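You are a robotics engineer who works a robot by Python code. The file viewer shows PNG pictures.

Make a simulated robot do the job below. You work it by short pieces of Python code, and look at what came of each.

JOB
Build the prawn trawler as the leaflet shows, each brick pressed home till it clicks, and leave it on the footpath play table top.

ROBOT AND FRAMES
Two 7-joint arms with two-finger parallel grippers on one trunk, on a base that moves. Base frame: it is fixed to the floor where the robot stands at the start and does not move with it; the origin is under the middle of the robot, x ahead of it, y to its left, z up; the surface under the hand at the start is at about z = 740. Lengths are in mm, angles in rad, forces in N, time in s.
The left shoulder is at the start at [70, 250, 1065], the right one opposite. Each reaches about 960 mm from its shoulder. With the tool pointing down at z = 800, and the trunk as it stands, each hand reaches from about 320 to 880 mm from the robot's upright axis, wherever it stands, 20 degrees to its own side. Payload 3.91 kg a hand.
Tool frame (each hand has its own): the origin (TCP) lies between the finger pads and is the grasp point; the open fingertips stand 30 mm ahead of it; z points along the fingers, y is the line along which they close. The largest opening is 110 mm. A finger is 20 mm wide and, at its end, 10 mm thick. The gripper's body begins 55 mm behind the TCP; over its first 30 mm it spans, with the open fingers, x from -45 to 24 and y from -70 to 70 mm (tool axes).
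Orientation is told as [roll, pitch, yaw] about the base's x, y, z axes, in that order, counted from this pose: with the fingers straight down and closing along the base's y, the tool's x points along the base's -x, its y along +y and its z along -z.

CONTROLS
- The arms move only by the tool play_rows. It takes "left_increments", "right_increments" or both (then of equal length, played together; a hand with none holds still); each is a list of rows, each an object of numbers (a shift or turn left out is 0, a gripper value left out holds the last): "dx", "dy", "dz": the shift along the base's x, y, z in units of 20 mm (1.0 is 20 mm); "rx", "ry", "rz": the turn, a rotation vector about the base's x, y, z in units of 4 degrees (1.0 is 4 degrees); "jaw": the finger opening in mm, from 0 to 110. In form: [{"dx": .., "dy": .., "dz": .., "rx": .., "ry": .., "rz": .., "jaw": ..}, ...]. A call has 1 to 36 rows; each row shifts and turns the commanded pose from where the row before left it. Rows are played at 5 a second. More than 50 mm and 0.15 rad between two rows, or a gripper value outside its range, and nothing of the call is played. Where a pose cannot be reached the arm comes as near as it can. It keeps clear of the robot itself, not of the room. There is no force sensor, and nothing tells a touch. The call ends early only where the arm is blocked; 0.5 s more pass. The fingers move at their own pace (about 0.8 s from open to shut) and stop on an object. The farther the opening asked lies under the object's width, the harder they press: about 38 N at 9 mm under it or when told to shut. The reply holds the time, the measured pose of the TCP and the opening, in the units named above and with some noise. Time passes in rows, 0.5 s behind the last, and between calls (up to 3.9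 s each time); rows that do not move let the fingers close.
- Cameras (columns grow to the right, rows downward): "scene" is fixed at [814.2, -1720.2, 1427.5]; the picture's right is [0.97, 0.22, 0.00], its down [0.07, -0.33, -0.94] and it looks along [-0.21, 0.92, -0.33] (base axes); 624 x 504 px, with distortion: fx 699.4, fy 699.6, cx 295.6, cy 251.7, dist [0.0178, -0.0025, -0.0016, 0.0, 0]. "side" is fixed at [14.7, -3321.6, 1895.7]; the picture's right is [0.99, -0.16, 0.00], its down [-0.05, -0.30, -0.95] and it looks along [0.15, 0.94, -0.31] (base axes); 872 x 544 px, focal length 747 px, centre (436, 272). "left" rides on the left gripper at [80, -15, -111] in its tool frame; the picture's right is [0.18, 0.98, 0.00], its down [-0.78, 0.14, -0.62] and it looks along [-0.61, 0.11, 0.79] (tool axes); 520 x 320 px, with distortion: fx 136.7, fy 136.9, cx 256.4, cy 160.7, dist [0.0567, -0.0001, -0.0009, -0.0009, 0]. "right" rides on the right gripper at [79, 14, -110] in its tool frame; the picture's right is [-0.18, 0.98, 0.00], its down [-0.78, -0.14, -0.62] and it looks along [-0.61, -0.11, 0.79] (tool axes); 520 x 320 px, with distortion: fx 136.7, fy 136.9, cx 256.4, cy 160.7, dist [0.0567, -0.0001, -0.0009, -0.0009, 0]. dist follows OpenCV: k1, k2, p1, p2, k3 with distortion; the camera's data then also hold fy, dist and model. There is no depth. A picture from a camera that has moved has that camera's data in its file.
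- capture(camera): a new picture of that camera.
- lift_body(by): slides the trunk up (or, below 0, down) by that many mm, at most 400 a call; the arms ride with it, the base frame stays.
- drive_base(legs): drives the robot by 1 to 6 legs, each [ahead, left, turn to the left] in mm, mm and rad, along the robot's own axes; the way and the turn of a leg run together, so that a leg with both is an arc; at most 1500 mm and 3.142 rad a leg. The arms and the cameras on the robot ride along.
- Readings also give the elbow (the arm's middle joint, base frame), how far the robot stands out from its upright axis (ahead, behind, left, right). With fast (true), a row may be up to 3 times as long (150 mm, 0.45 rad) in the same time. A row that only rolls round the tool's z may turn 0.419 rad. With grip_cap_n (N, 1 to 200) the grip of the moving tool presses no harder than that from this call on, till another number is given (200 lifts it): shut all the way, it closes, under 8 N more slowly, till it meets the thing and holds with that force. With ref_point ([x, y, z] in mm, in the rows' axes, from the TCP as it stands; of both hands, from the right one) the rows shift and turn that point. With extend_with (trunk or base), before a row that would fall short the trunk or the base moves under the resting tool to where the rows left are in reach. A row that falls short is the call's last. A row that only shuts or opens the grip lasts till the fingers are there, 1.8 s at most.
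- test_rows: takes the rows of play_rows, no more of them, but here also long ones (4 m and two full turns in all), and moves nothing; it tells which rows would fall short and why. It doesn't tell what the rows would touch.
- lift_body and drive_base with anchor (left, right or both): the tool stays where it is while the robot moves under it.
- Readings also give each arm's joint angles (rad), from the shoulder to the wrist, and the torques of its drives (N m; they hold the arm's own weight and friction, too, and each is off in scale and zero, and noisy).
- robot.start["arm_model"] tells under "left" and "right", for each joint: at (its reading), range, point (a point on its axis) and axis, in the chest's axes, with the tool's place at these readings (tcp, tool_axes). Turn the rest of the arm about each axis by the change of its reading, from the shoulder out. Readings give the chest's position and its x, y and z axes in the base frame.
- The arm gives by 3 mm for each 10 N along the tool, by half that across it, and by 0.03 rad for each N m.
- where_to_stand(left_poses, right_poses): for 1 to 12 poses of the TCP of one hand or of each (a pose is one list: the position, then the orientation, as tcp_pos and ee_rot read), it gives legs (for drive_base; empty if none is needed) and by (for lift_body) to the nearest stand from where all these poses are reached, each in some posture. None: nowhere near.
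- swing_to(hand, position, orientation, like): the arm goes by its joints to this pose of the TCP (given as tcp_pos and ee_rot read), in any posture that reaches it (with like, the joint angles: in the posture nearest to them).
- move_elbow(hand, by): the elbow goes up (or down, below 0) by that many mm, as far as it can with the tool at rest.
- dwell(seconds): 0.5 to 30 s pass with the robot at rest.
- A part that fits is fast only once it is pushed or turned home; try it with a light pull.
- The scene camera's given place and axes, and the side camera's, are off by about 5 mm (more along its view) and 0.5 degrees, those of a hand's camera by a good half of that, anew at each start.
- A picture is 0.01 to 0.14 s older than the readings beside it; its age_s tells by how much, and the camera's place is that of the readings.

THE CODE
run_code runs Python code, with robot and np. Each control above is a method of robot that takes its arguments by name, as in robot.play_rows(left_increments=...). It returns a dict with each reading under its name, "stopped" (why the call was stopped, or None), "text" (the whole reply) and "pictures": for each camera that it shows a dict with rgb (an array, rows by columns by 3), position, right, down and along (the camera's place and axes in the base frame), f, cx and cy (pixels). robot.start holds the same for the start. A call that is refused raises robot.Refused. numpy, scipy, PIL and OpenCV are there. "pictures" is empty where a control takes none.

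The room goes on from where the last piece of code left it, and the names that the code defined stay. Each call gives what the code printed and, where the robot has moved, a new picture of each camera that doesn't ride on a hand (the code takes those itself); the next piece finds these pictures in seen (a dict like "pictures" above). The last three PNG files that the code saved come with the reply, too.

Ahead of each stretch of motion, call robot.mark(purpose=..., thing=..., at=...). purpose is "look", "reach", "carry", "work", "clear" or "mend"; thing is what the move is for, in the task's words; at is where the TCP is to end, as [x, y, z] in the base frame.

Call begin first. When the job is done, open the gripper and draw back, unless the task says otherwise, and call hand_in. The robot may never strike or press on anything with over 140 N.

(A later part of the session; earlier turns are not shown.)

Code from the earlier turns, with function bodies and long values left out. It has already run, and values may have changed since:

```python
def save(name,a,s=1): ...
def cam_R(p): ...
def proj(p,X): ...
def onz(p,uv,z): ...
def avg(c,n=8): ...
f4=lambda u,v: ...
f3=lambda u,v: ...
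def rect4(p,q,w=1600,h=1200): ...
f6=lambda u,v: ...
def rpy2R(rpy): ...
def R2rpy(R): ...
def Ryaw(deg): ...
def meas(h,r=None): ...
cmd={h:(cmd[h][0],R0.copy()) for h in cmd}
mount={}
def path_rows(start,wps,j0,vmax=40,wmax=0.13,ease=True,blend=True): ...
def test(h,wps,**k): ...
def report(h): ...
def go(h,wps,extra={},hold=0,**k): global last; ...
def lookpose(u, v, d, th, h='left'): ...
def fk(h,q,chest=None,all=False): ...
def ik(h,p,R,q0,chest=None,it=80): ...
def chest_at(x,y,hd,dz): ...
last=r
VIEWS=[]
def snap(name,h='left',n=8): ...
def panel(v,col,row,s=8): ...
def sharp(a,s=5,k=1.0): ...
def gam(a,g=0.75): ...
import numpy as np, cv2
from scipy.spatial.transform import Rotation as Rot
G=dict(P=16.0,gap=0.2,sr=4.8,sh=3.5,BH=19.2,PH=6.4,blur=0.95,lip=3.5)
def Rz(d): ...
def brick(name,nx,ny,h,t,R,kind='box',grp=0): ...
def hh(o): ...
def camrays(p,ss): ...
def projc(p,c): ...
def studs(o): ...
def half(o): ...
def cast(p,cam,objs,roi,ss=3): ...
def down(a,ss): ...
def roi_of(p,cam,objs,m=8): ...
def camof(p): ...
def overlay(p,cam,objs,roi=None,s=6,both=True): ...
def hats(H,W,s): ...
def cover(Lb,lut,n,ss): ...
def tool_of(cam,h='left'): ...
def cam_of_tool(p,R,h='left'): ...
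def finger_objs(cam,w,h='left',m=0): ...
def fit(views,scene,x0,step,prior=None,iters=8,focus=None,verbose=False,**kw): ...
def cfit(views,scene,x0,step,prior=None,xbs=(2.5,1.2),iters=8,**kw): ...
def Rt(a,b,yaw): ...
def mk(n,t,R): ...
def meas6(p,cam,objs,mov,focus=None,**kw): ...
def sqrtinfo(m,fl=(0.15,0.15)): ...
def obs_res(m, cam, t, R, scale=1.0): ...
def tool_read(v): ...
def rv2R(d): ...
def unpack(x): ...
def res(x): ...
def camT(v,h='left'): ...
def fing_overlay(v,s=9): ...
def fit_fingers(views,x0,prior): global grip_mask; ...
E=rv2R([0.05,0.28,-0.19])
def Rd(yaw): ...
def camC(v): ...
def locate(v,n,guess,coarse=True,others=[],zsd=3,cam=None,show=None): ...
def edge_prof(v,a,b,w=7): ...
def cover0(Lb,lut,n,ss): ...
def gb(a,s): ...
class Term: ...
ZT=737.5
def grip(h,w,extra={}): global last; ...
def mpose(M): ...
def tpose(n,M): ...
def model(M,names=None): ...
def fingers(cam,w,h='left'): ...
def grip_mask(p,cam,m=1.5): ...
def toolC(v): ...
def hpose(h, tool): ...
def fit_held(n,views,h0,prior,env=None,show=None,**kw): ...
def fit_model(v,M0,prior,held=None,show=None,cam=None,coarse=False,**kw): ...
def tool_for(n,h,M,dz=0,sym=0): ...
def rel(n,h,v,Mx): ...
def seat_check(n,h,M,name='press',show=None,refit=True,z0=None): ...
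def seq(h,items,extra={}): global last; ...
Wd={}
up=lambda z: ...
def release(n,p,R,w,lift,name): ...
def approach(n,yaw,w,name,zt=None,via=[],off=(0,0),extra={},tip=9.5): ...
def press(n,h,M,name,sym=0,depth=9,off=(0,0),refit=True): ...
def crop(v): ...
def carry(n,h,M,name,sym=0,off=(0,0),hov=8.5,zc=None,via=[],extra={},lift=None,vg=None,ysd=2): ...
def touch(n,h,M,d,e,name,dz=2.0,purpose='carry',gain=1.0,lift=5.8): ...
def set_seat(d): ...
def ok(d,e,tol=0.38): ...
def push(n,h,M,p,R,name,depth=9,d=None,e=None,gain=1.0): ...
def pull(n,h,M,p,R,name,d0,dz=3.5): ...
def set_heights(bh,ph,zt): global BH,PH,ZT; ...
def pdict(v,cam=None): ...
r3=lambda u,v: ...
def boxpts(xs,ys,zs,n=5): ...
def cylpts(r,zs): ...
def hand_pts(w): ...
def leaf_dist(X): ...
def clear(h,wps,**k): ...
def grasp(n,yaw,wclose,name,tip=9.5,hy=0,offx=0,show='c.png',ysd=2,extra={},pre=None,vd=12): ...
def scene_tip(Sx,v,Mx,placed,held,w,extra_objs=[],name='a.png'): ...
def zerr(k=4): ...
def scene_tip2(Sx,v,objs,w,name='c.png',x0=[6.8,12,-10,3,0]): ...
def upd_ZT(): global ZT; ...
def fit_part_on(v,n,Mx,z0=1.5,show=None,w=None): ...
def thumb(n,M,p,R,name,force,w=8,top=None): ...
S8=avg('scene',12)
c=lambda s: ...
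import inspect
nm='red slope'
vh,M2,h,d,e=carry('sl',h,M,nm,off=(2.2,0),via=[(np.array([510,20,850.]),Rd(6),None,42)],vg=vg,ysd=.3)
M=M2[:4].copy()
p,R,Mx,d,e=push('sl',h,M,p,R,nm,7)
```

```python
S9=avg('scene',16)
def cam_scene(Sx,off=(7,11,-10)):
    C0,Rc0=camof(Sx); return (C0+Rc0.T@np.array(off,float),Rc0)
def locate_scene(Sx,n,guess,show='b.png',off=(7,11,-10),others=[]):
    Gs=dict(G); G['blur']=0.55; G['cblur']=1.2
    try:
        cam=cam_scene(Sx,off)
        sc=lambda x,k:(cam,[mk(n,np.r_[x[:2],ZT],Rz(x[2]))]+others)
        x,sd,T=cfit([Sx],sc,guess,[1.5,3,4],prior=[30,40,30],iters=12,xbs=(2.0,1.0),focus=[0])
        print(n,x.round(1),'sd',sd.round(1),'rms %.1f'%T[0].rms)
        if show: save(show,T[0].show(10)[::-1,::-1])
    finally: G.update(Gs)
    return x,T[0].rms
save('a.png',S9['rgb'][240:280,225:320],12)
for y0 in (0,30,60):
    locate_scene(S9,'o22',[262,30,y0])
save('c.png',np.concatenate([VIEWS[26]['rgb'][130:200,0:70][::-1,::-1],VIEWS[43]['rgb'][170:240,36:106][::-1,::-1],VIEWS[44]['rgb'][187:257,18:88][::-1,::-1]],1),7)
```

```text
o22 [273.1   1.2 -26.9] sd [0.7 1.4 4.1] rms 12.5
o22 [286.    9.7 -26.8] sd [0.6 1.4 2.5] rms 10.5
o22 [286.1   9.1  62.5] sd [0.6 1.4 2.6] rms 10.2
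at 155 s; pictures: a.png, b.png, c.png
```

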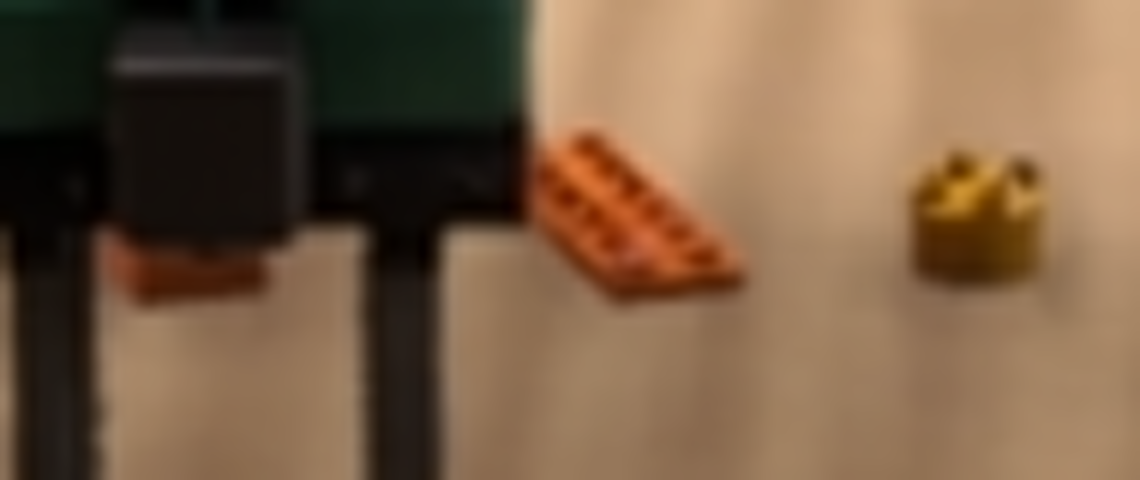

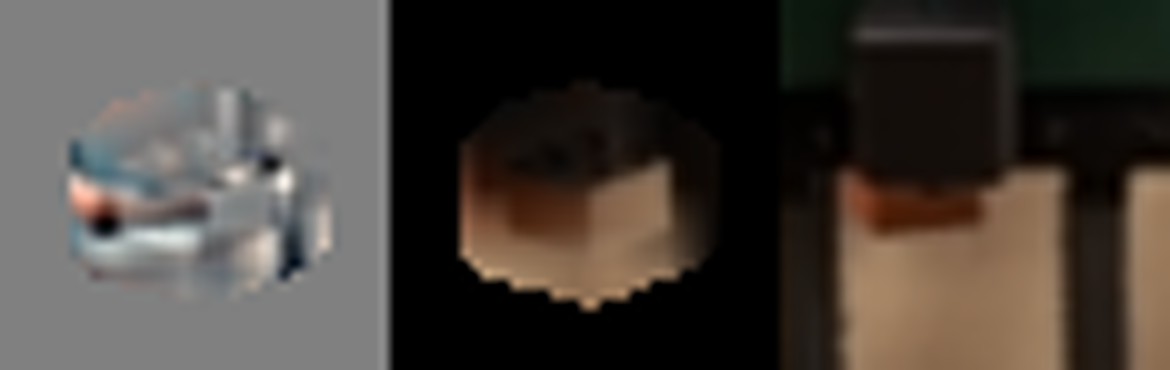

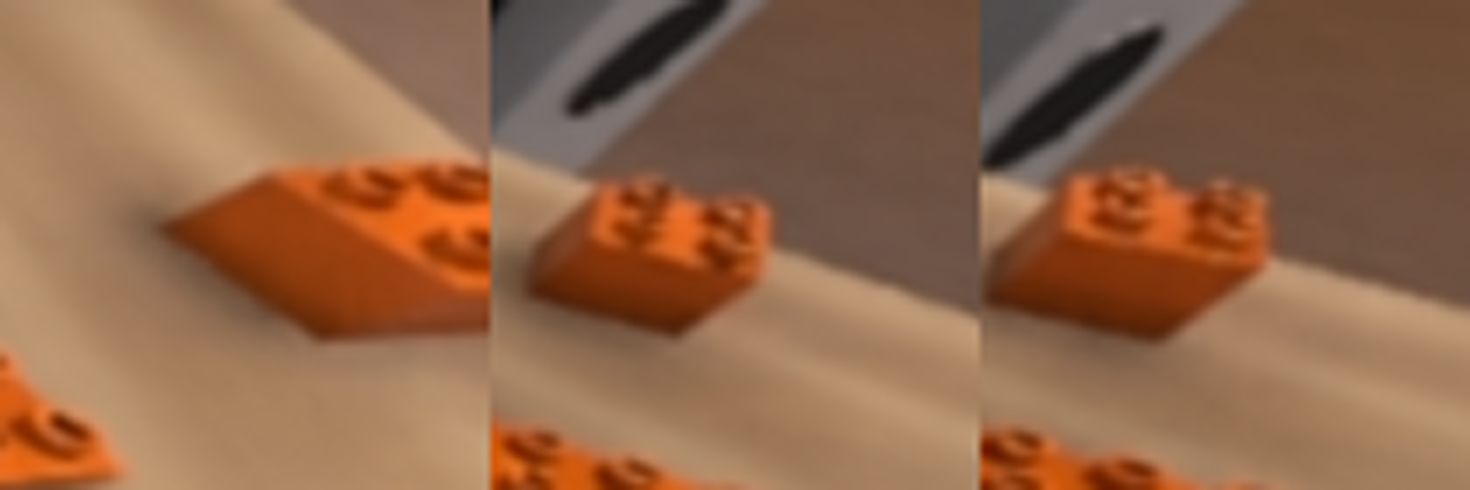

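```python
c=onz(VIEWS[43],[[99.5,197.8],[78.6,191.6]],736.5); print(c, np.degrees(np.arctan2(*(c[1]-c[0])[[1,0]])))
for y0 in (15,35):
    locate_scene(S8,'o22',[262,30,y0])
x43=locate(VIEWS[43],'o22',[268,30,739,30],zsd=1,show='a.png')
x44=locate(VIEWS[44],'o22',x43,zsd=1,show='c.png')
print(last['chest position'],last['left_joint angles'])
```

```text
[[289.16757432  17.85770941 736.5       ]
 [275.61937567  42.87253023 736.5       ]] 118.44027938241435
o22 [259.1  62.3  23.7] sd [0.7 1.  2.9] rms 5.0
o22 [261.   61.4  45.1] sd [0.7 1.1 2.6] rms 4.8
o22 [259.04  20.6  738.44  29.81] sd [0.64 0.27 0.34 1.02] rms 2.0
Traceback (most recent call last):
  File "code89", line 5, in <module>
    x44=locate(VIEWS[44],'o22',x43,zsd=1,show='c.png')
  File "code22", line 11, in locate
    print(n,x.round(2),'sd',sd.round(2),'rms %.1f'%T[0].rms)
                                                   ^^^^^^^^
AttributeError: 'Term' object has no attribute 'rms'
at 155 s; pictures: b.png, a.png
```

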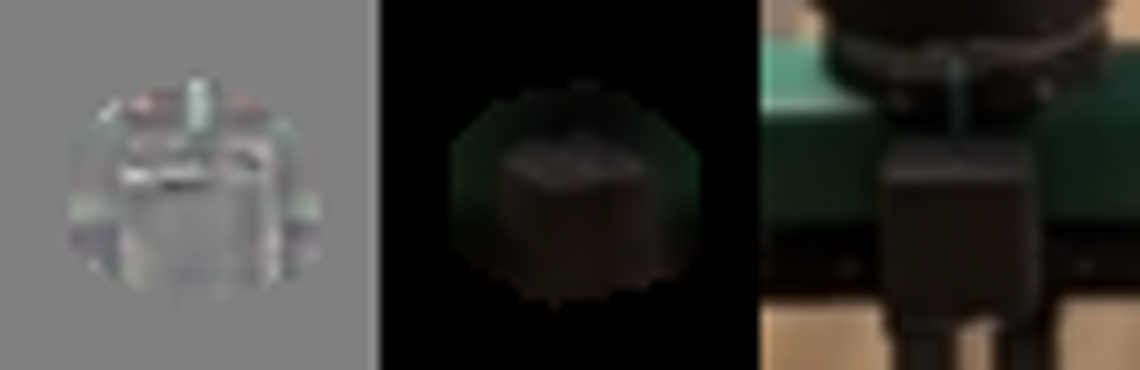

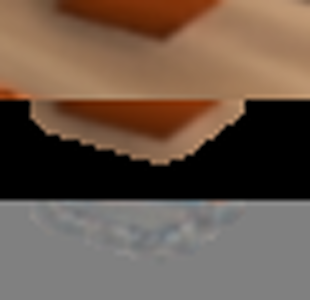

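```python
print(last['chest position'],last['left_joint angles'])
Wd['o22']=np.array([262,22,739.4,29.])
wps=[(np.array([275,-17,840.]),Rd(-61),48,42),(np.array([262,22,808.]),Rd(-61),None,25),(np.array([262,22,776.]),Rd(-61),None,25)]
test('left',wps)
q=np.array(last['left_joint angles'])
for dz in (0,60,120,180,240):
    out=[]
    for P,yw in (((262,22,776),-61),((262,22,830),-61),((368,-246,830),-76.6),((545,36,776),-46),((386,-324,830),-76.6),((442,70,776),-100),((725,362,776),-65)):
        qq,err,mg=ik('left',np.array(P,float),E@Rd(yw),q,chest_at(0,-250,0,dz)); out.append((round(err,1),round(mg,2)))
    print(dz,[(float(a),float(b)) for a,b in out])
```

```text
[1.3, -250.6, 1065.8] [1.745, 0.016, -1.768, 1.871, 1.681, -1.335, 0.483]
14 rows: left hand would fall short: row 7, 8, 9, 10, 11, 12 (row 7: joint 4 at its end (1 is at the shoulder); short by 10.0 mm and 0.0 rad; the last pose is in reach with the trunk moved by 100.0 mm; with extend_with the robot looks for a place from which the rows are in reach)
0 [(119.0, 0.0), (152.6, 0.0), (0.0, 0.33), (0.0, 0.59), (0.0, 0.53), (0.0, 0.33), (0.0, 0.47)]
60 [(52.9, 0.0), (113.6, 0.0), (0.0, 0.36), (0.0, 0.63), (0.0, 0.53), (0.0, 0.39), (0.0, 0.3)]
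120 [(0.0, 0.04), (45.0, 0.0), (0.0, 0.42), (0.0, 0.68), (0.0, 0.53), (0.0, 0.48), (56.1, 0.0)]
180 [(0.0, 0.18), (0.0, 0.06), (0.0, 0.51), (0.0, 0.73), (0.0, 0.54), (0.0, 0.58), (30.5, 0.0)]
240 [(0.0, 0.33), (0.0, 0.19), (0.0, 0.58), (0.0, 0.8), (0.0, 0.55), (0.0, 0.71), (60.2, 0.0)]
at 155 s; pictures: scene, side
```

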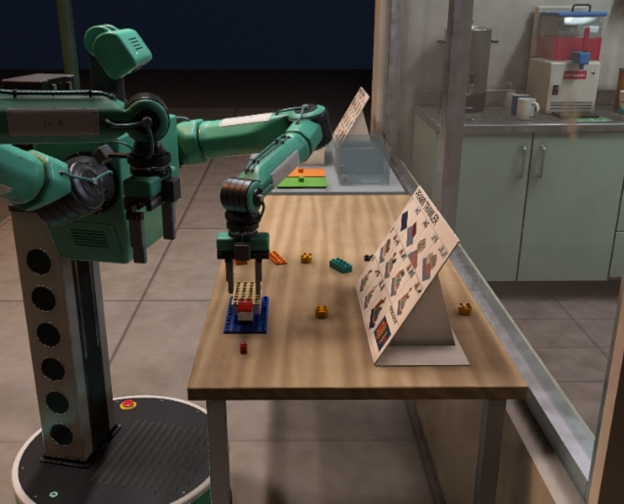

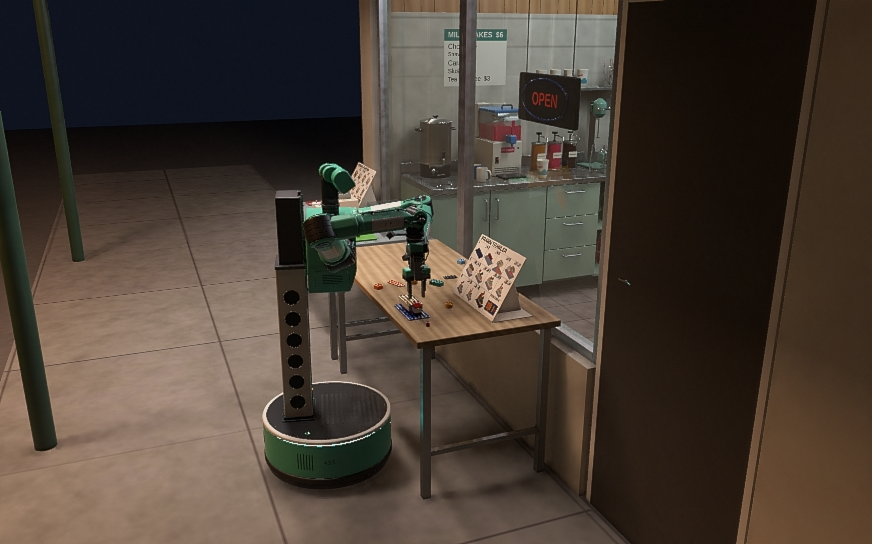

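```python
def tool_now(n=8):
    p=avg('left',n); Rc=cam_R(p).T@mount['left'][1].T; return p['position']-Rc@np.array([80.2,-14.4,-111.6]),Rc
def trunk(by,thing,at,anchor='left',purpose='reach'):
    global last
    a,Ra=tool_now()
    robot.mark(purpose=purpose,thing=thing,at=[float(k) for k in at])
    r=robot.lift_body(by=by,anchor=anchor) if anchor else robot.lift_body(by=by)
    last=r; b,Rb=tool_now()
    print(r['text']); print('tool moved',(b-a).round(1),np.degrees(Rot.from_matrix(Rb@Ra.T).as_rotvec()).round(2))
    cmd['left']=(cmd['left'][0]+(b-a),cmd['left'][1]); report('left')
trunk(190,'orange 2x2 brick',[262,22,778])
wps=[(np.array([275,-17,835.]),Rd(-61),48,42),(np.array([262,22,808.]),Rd(-61),None,25),(np.array([262,22,776.]),Rd(-61),None,25),(np.array([262,22,810.]),Rd(-61),None,25),(np.array([368,-246,863.]),Rd(-76),None,42)]
test('left',wps)
```

```text
clock: 158.6
left_tcp_pos: [396.4, -366.5, 854.9]
left_ee_rot: [0.002, 0.001, -1.34]
left_width: 48.4
left_joint angles: [1.477, -0.061, -2.049, 1.721, 1.389, -1.122, 0.506]
left_joint torques: [26.18, -0.23, 14.52, 0.95, 0.26, -0.25, 0.15]
left_elbow: [466.5, -42.7, 1207.1]
right_tcp_pos: [347.3, -700.8, 1254.5]
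right_ee_rot: [0.003, 0.003, 0.001]
right_width: 110.2
right_joint angles: [0.433, 2.096, -0.155, 2.185, 2.143, -1.548, 0.45]
right_joint torques: [4.26, 16.09, 8.81, -4.71, 0.02, -0.03, 0.19]
right_elbow: [3.9, -845.7, 1443.4]
trunk travel left (down, up): [-691.0, 249.0]
robot x, y, heading: [3.0, -247.3, -0.002]
stands out: [533.0, 290.0, 312.0, 685.0]
chest position: [1.8, -249.3, 1255.8]
chest axes: [[1.0, -0.001, -0.0014], [0.001, 1.0, 0.0011], [0.0014, -0.0011, 1.0]]
tool moved [ 0.7 -0.   0.1] [-0.1  -0.02 -0.05]
left t 158.6 pos [ 396.4 -366.5  854.9] err [-1.   0.7 -3.3] rot err deg [0.03 0.15 0.03] w 48.4 stopped None
22 rows: every row is in reach
at 159 s; pictures: scene, side
```

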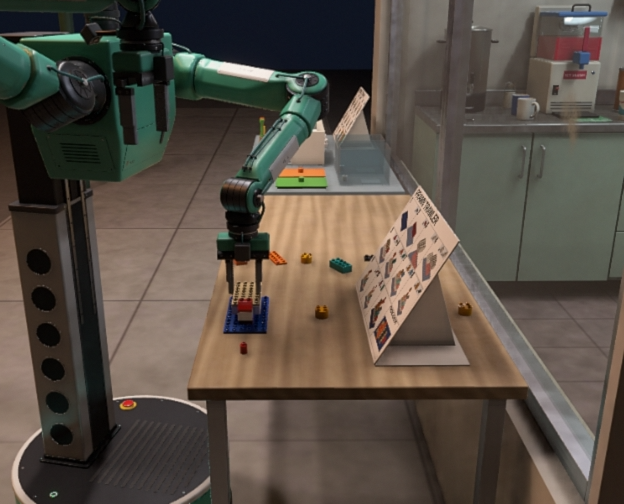

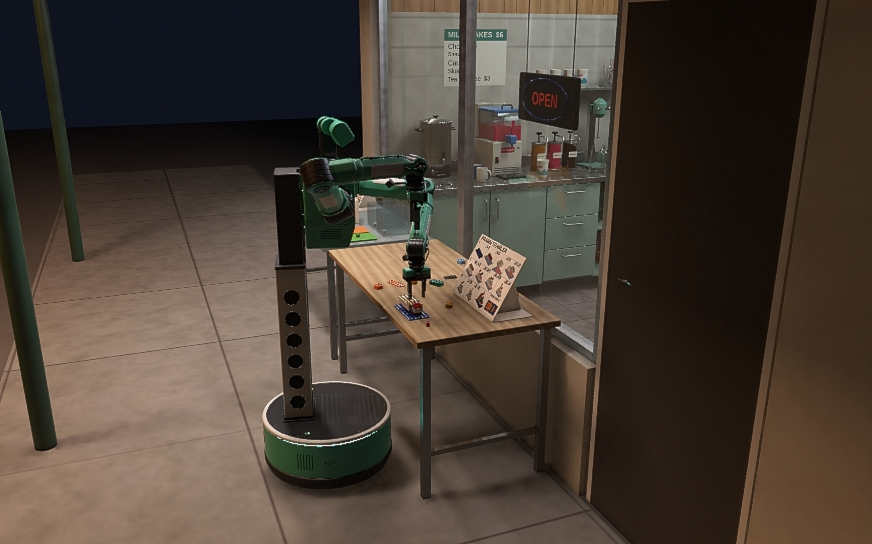

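```python
nm='orange 2x2 brick'
v=approach('o22',-61,48,nm,zt=835)
```

```text
leaflet clearance 246 (row 0 of 12), at the end 312
left t 161.8 pos [258.1  22.9 805.7] err [-3.9  0.9 -1.9] rot err deg [ 0.08  0.23 -0.27] w 48.4 stopped None
view 66 pre o22 mount [  80.6  -14.  -110.2]
o22 [269.08  18.56 733.26  33.17] sd [0.22 0.27 0.6  0.42] rms 3.7
at 162 s; pictures: scene, side, b.png, a.png
```

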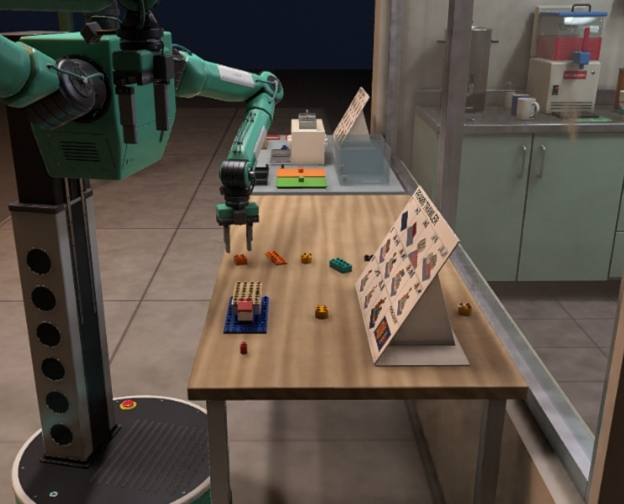

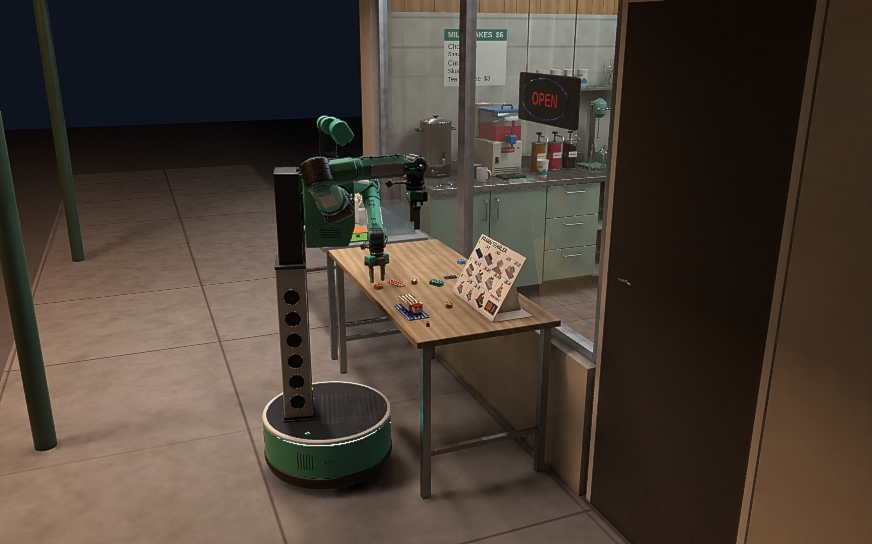

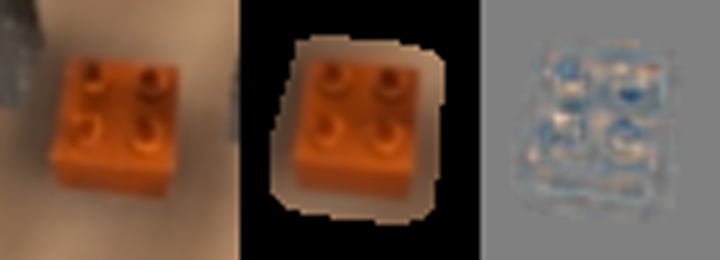

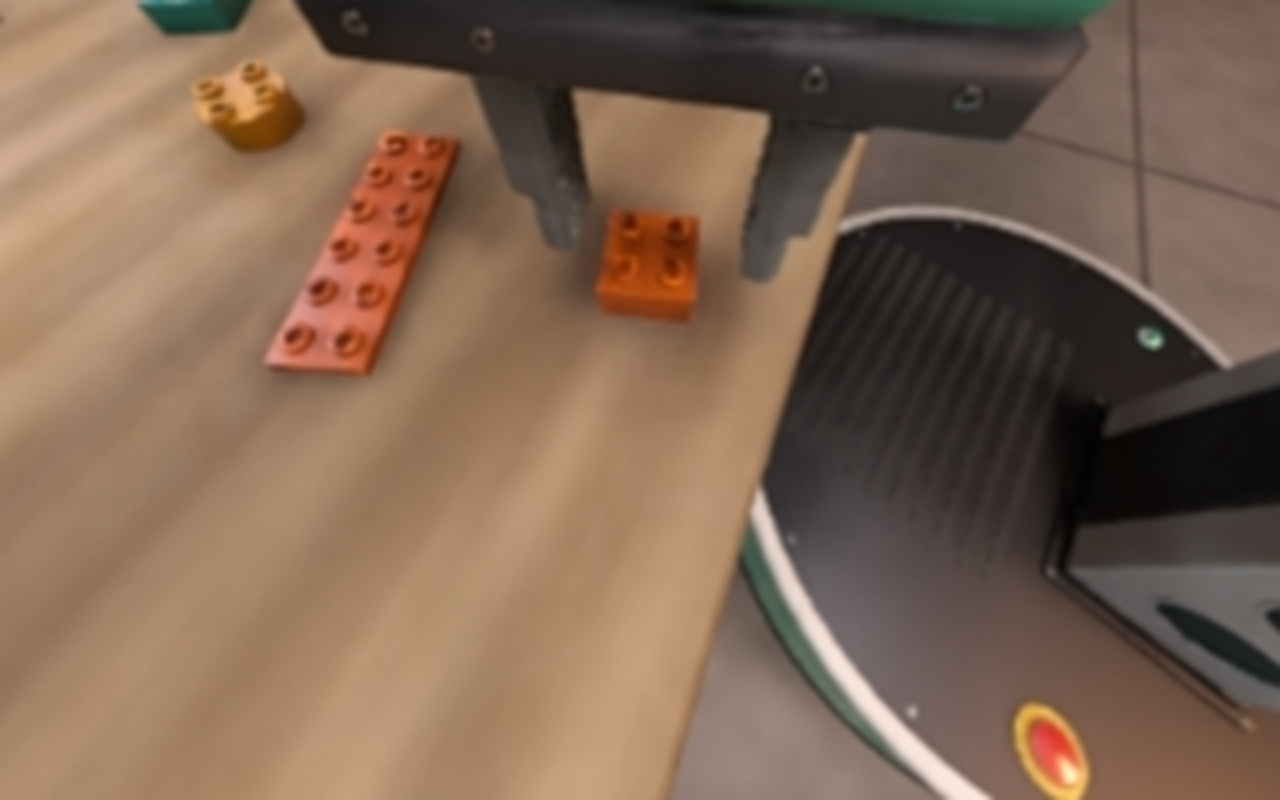

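```python
xo=locate(v,'op',np.r_[Wd['op'][:2],739,Wd['op'][3]],zsd=6,show='a.png')
xo=locate(v,'op',xo,zsd=6,show='a.png')
xy=locate(v,'yA',np.r_[Wd['yA'][:2],739,Wd['yA'][3]],zsd=3,show='c.png')
print(tool_read(v)[0]-v['cmd'][0])
x2=locate(v,'o22',[267,21,738,33],zsd=6,coarse=False)
```

```text
op [356.51  72.68 739.5  -55.88] sd [0.14 0.06 0.19 0.09] rms 3.8
op [356.83  72.7  739.01 -55.89] sd [0.15 0.06 0.2  0.1 ] rms 3.8
yA [447.06  69.69 736.92 -10.71] sd [0.33 0.11 0.28 0.39] rms 4.0
[-4.06159686  1.26064271 -2.81314492]
o22 [268.57  19.21 735.16  32.78] sd [0.21 0.23 0.54 0.38] rms 3.6
at 162 s; pictures: a.png, c.png
```

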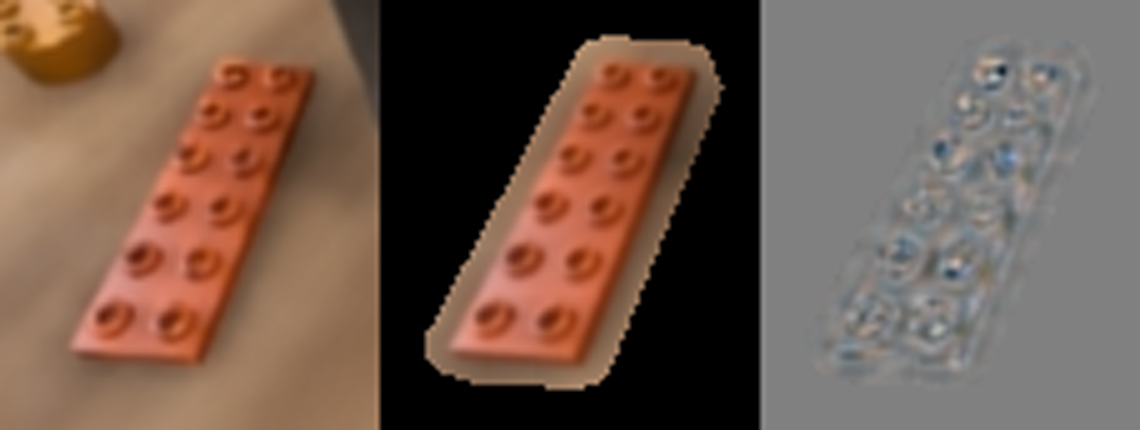

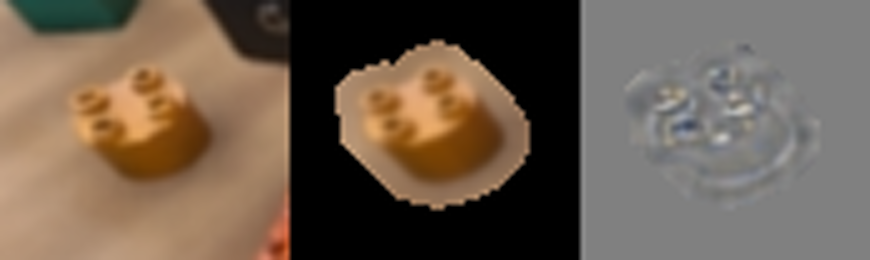

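```python
Wd['op']=xo; Wd['yA']=xy; Wd['o22']=x2
upd_ZT();print(ZT)
vg,h=grasp('o22',x2[3]-90,18,nm,tip=9.5,pre=16)
save('a.png',vg['rgb'][:200,100:420][::-1,::-1],4)
```

```text
738.6566205294706
leaflet clearance 298 (row 3 of 4), at the end 298
left t 163.4 pos [264.6  19.9 775.5] err [-2.8 -0.4 -2.7] rot err deg [-0.04 -0.12 -0.21] w 30.4 stopped None
view 67 grip o22 mount [  81.   -15.2 -112.8]
held o22 [ 0.86 -0.13 39.51 -0.63 -0.01 -0.  ] sd [0.11 0.12 0.1  0.4  0.1  0.1 ] [3.2]
at 163 s; pictures: scene, side, c.png, a.png
```

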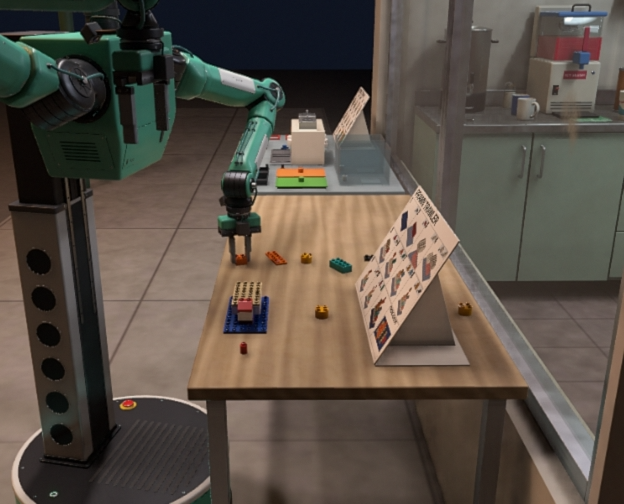

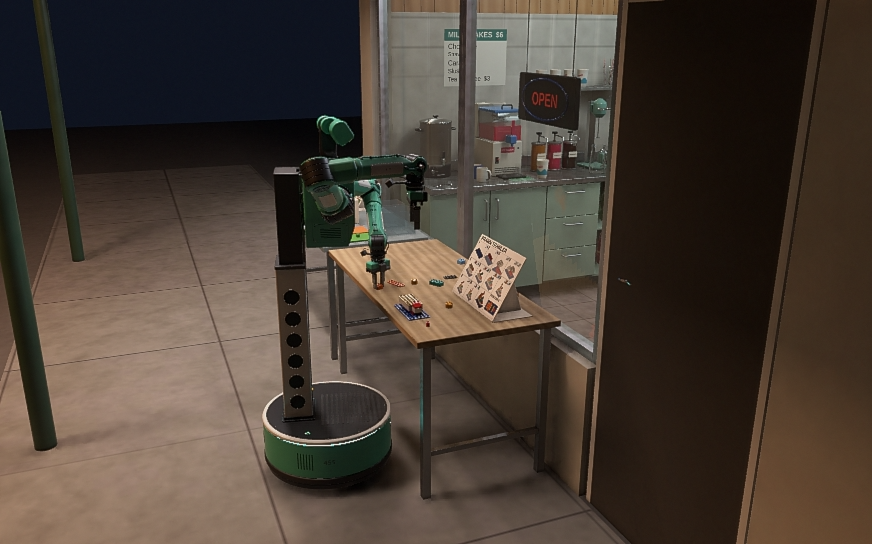

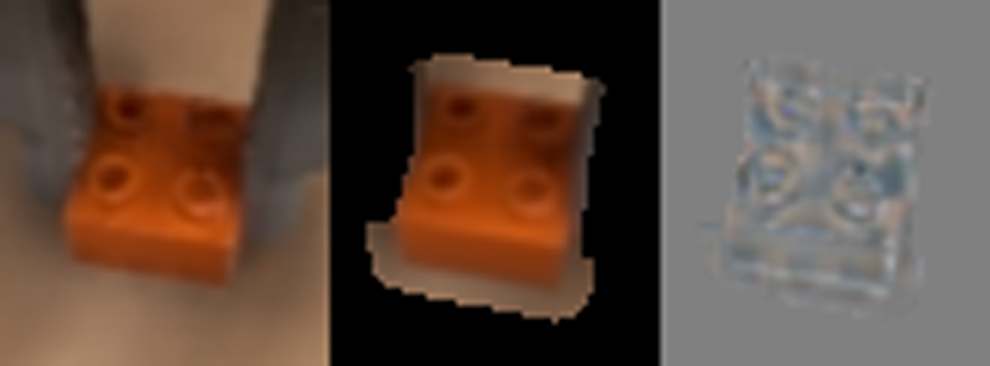

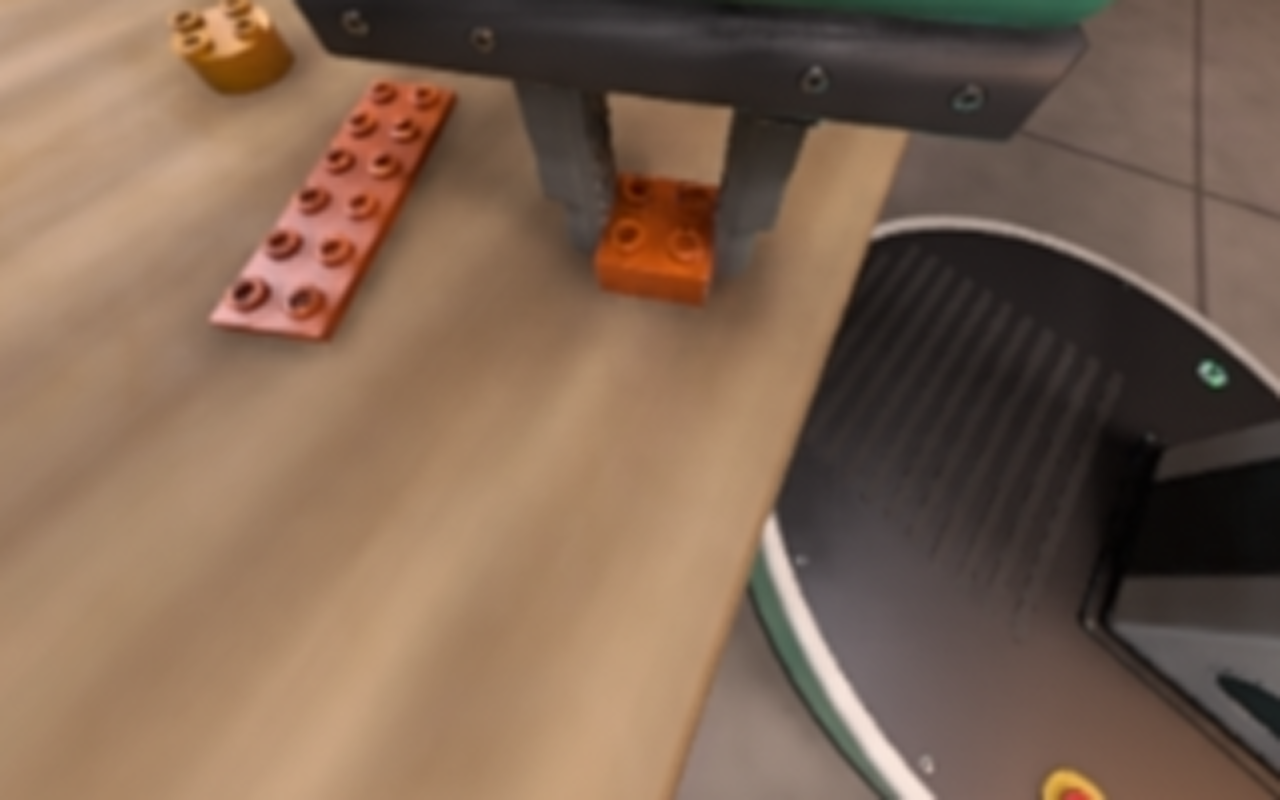

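```python
h[1]=0.18; h[3]=0
M[0]+=1.5
vh,M2,h,d,e=carry('o22',h,M,nm,vg=vg,ysd=.3,zc=856)
```

```text
leaflet clearance 244 (row 10 of 11), at the end 244
left t 166.7 pos [ 368.3 -246.1  835.6] err [-1.8  0.2 -2.1] rot err deg [-0.09  0.07 -0.14] w 30.4 stopped None
view 68 hover o22 mount [  82.3  -15.1 -111.2]
model [ 383.64 -308.97  740.22  -76.49   -0.61   -0.18] sd [0.1  0.07 0.18 0.06 0.1  0.08] 4.1
held o22 [ 0.87  0.04 39.6  -0.26 -0.02  0.01] sd [0.09 0.09 0.09 0.22 0.1  0.1 ] [3.2, 4.0]
  part off its seat (i,j,up) [-0.32  1.51  7.63] deg [-0.03  0.63 -0.59]
at 167 s; pictures: scene, side, a.png, b.png, c.png
```

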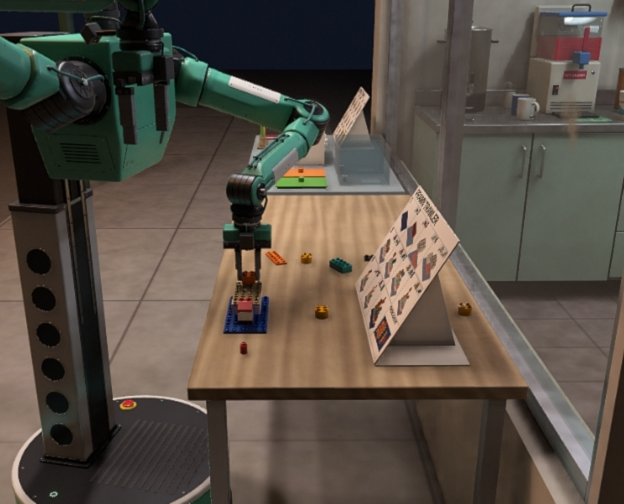

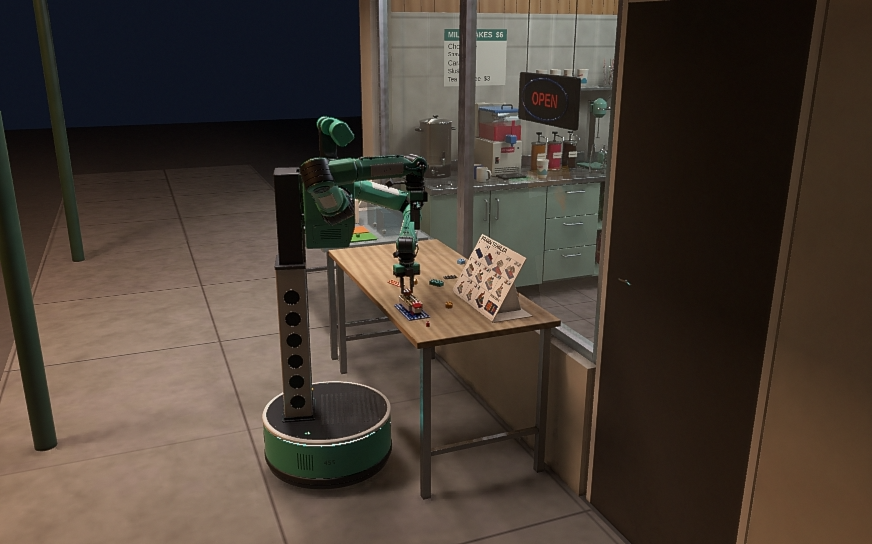

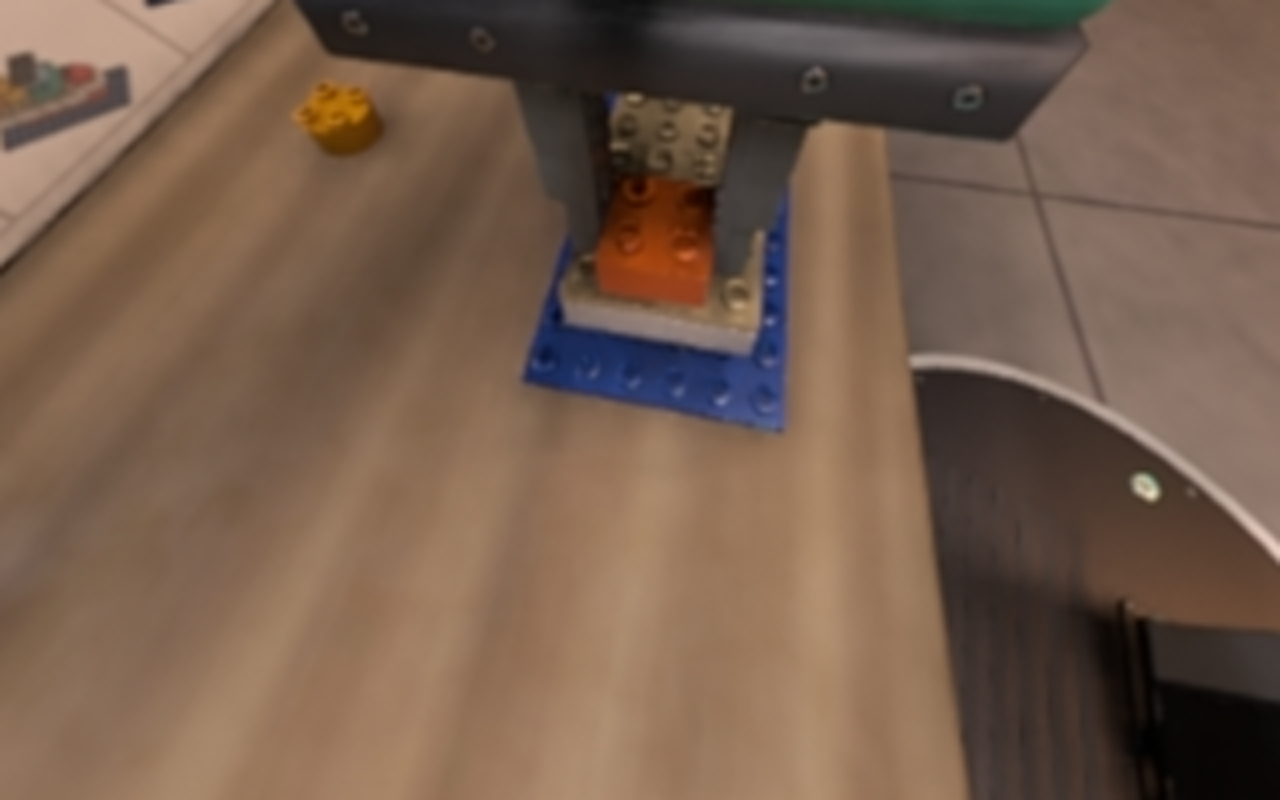

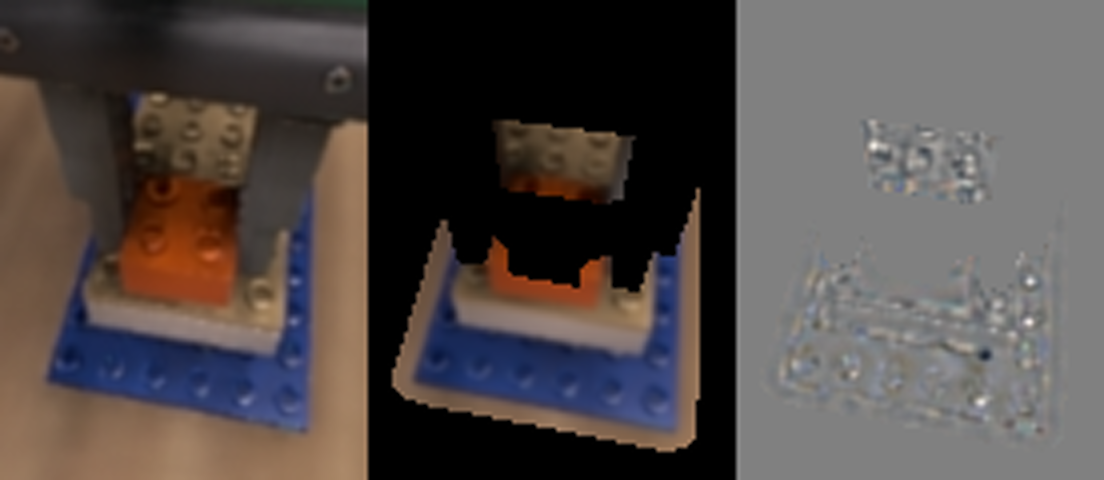

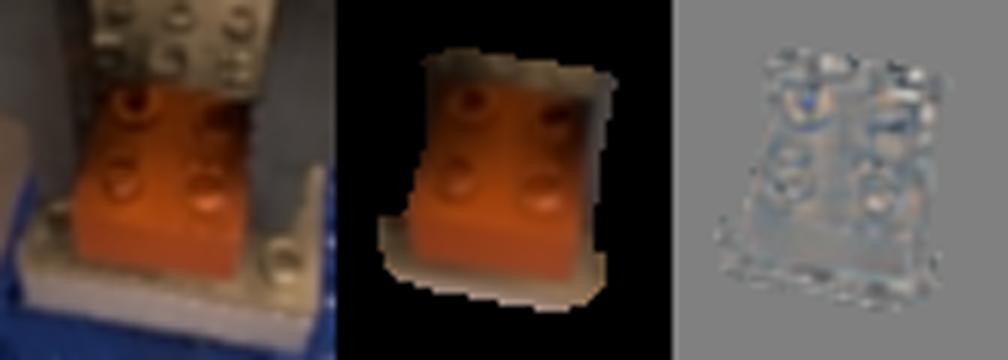

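```python
h[1]=0.18; h[3]=0
M2b=fit_model(vh,M2*[1,1,1,1,0,0],[3,3,3,2,.1,.1],held=('o22',h)); d,e=rel('o22',h,vh,M2b)
d0,e0=rel('o22',h,vh,M2); d=(d+d0)/2; e=(e+e0)/2
M=M2b[:4].copy(); set_seat(d)
p,R,Mx,d,e=touch('o22',h,M,d,e,nm,dz=1.2,lift=5.5)
print(ok(d,e,0.45))
```

```text
model [ 383.26 -308.77  739.18  -76.69    0.06    0.13] sd [0.09 0.08 0.17 0.06 0.07 0.06] 4.1
  part off its seat (i,j,up) [-0.78  1.6   7.86] deg [ 0.13 -0.1  -0.14]
  part off its seat (i,j,up) [-0.32  1.66  7.63] deg [-0.03  0.63 -0.34]
seat z 829.98
left t 167.7 pos [ 365.1 -246.5  831.9] err [-3.4  0.7  0.7] rot err deg [-0.15 -0.18 -0.43] w 30.4 stopped None
view 69 touch o22 mount [  80.6  -14.7 -111.7]
model [ 384.42 -308.72  737.49  -76.38   -0.77    0.01] sd [0.08 0.07 0.16 0.05 0.09 0.08] 3.4
  part off its seat (i,j,up) [ 0.3  -0.99  3.93] deg [ 0.19  0.73 -0.22]
False
at 168 s; pictures: scene, side, a.png
```

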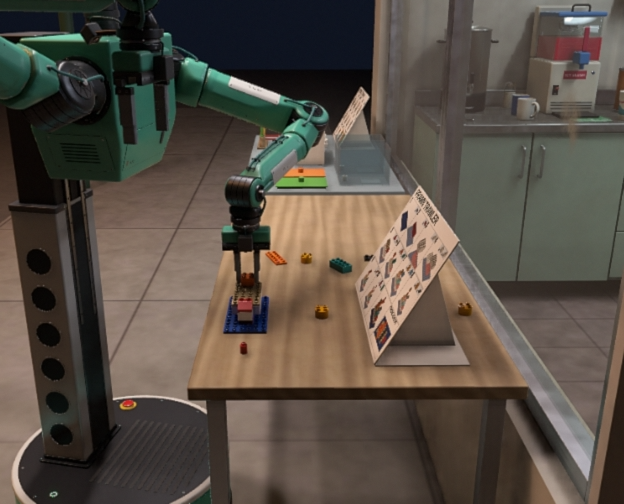

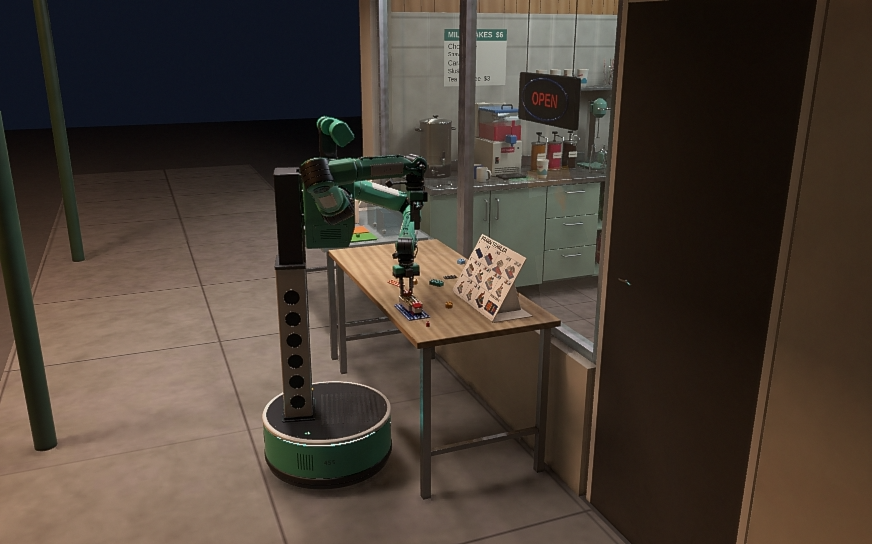

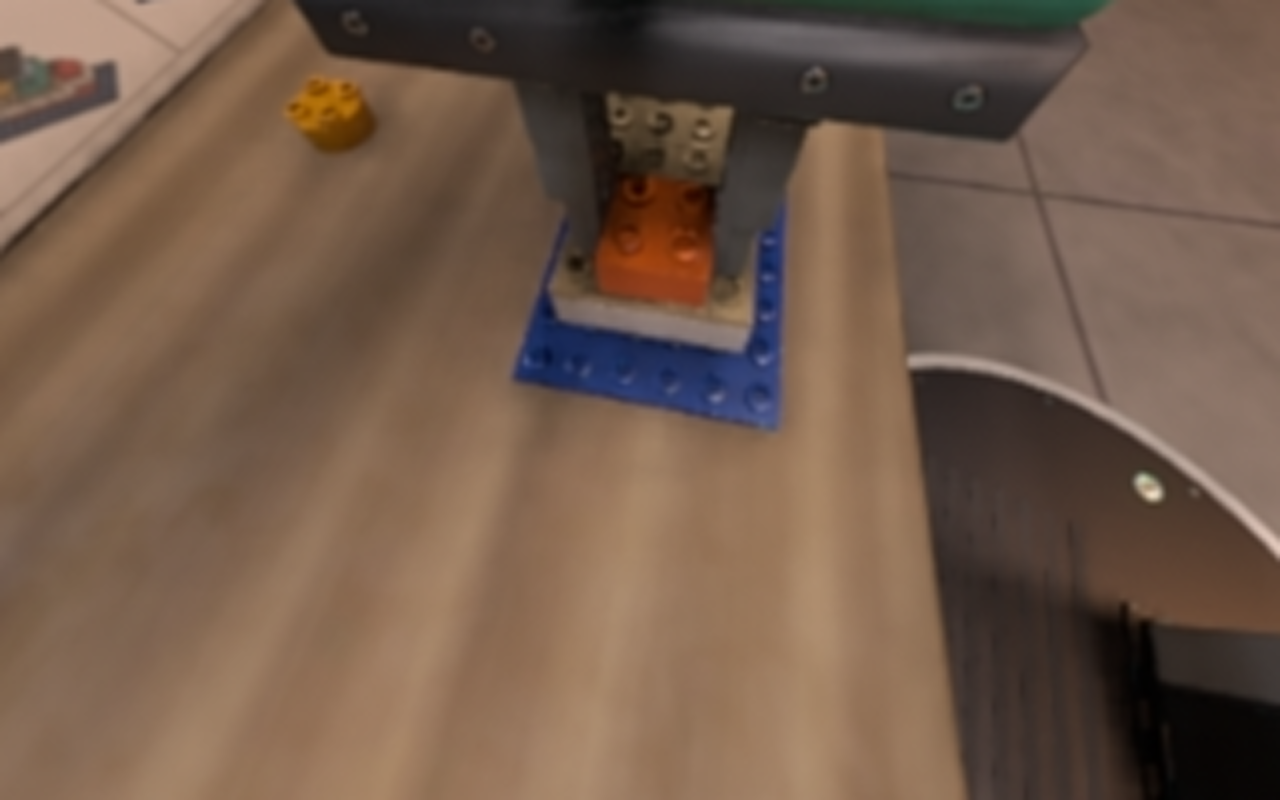

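```python
d[0]-=0.2
p,R,Mx,d,e=touch('o22',h,M,d,e,nm,dz=1.2,lift=4.8,gain=0.9)
print(ok(d,e,0.45))
```

```text
left t 168.7 pos [ 365.9 -246.2  831.7] err [-3.3  0.7  0.5] rot err deg [-0.12 -0.05 -0.07] w 30.4 stopped None
view 70 touch o22 mount [  80.4  -14.7 -111. ]
model [ 384.58 -308.87  736.07  -76.55    0.06    0.18] sd [0.1  0.07 0.17 0.06 0.09 0.08] 3.6
  part off its seat (i,j,up) [-0.82 -0.51  4.4 ] deg [ 0.17 -0.11  0.17]
False
at 169 s; pictures: scene, side, a.png
```

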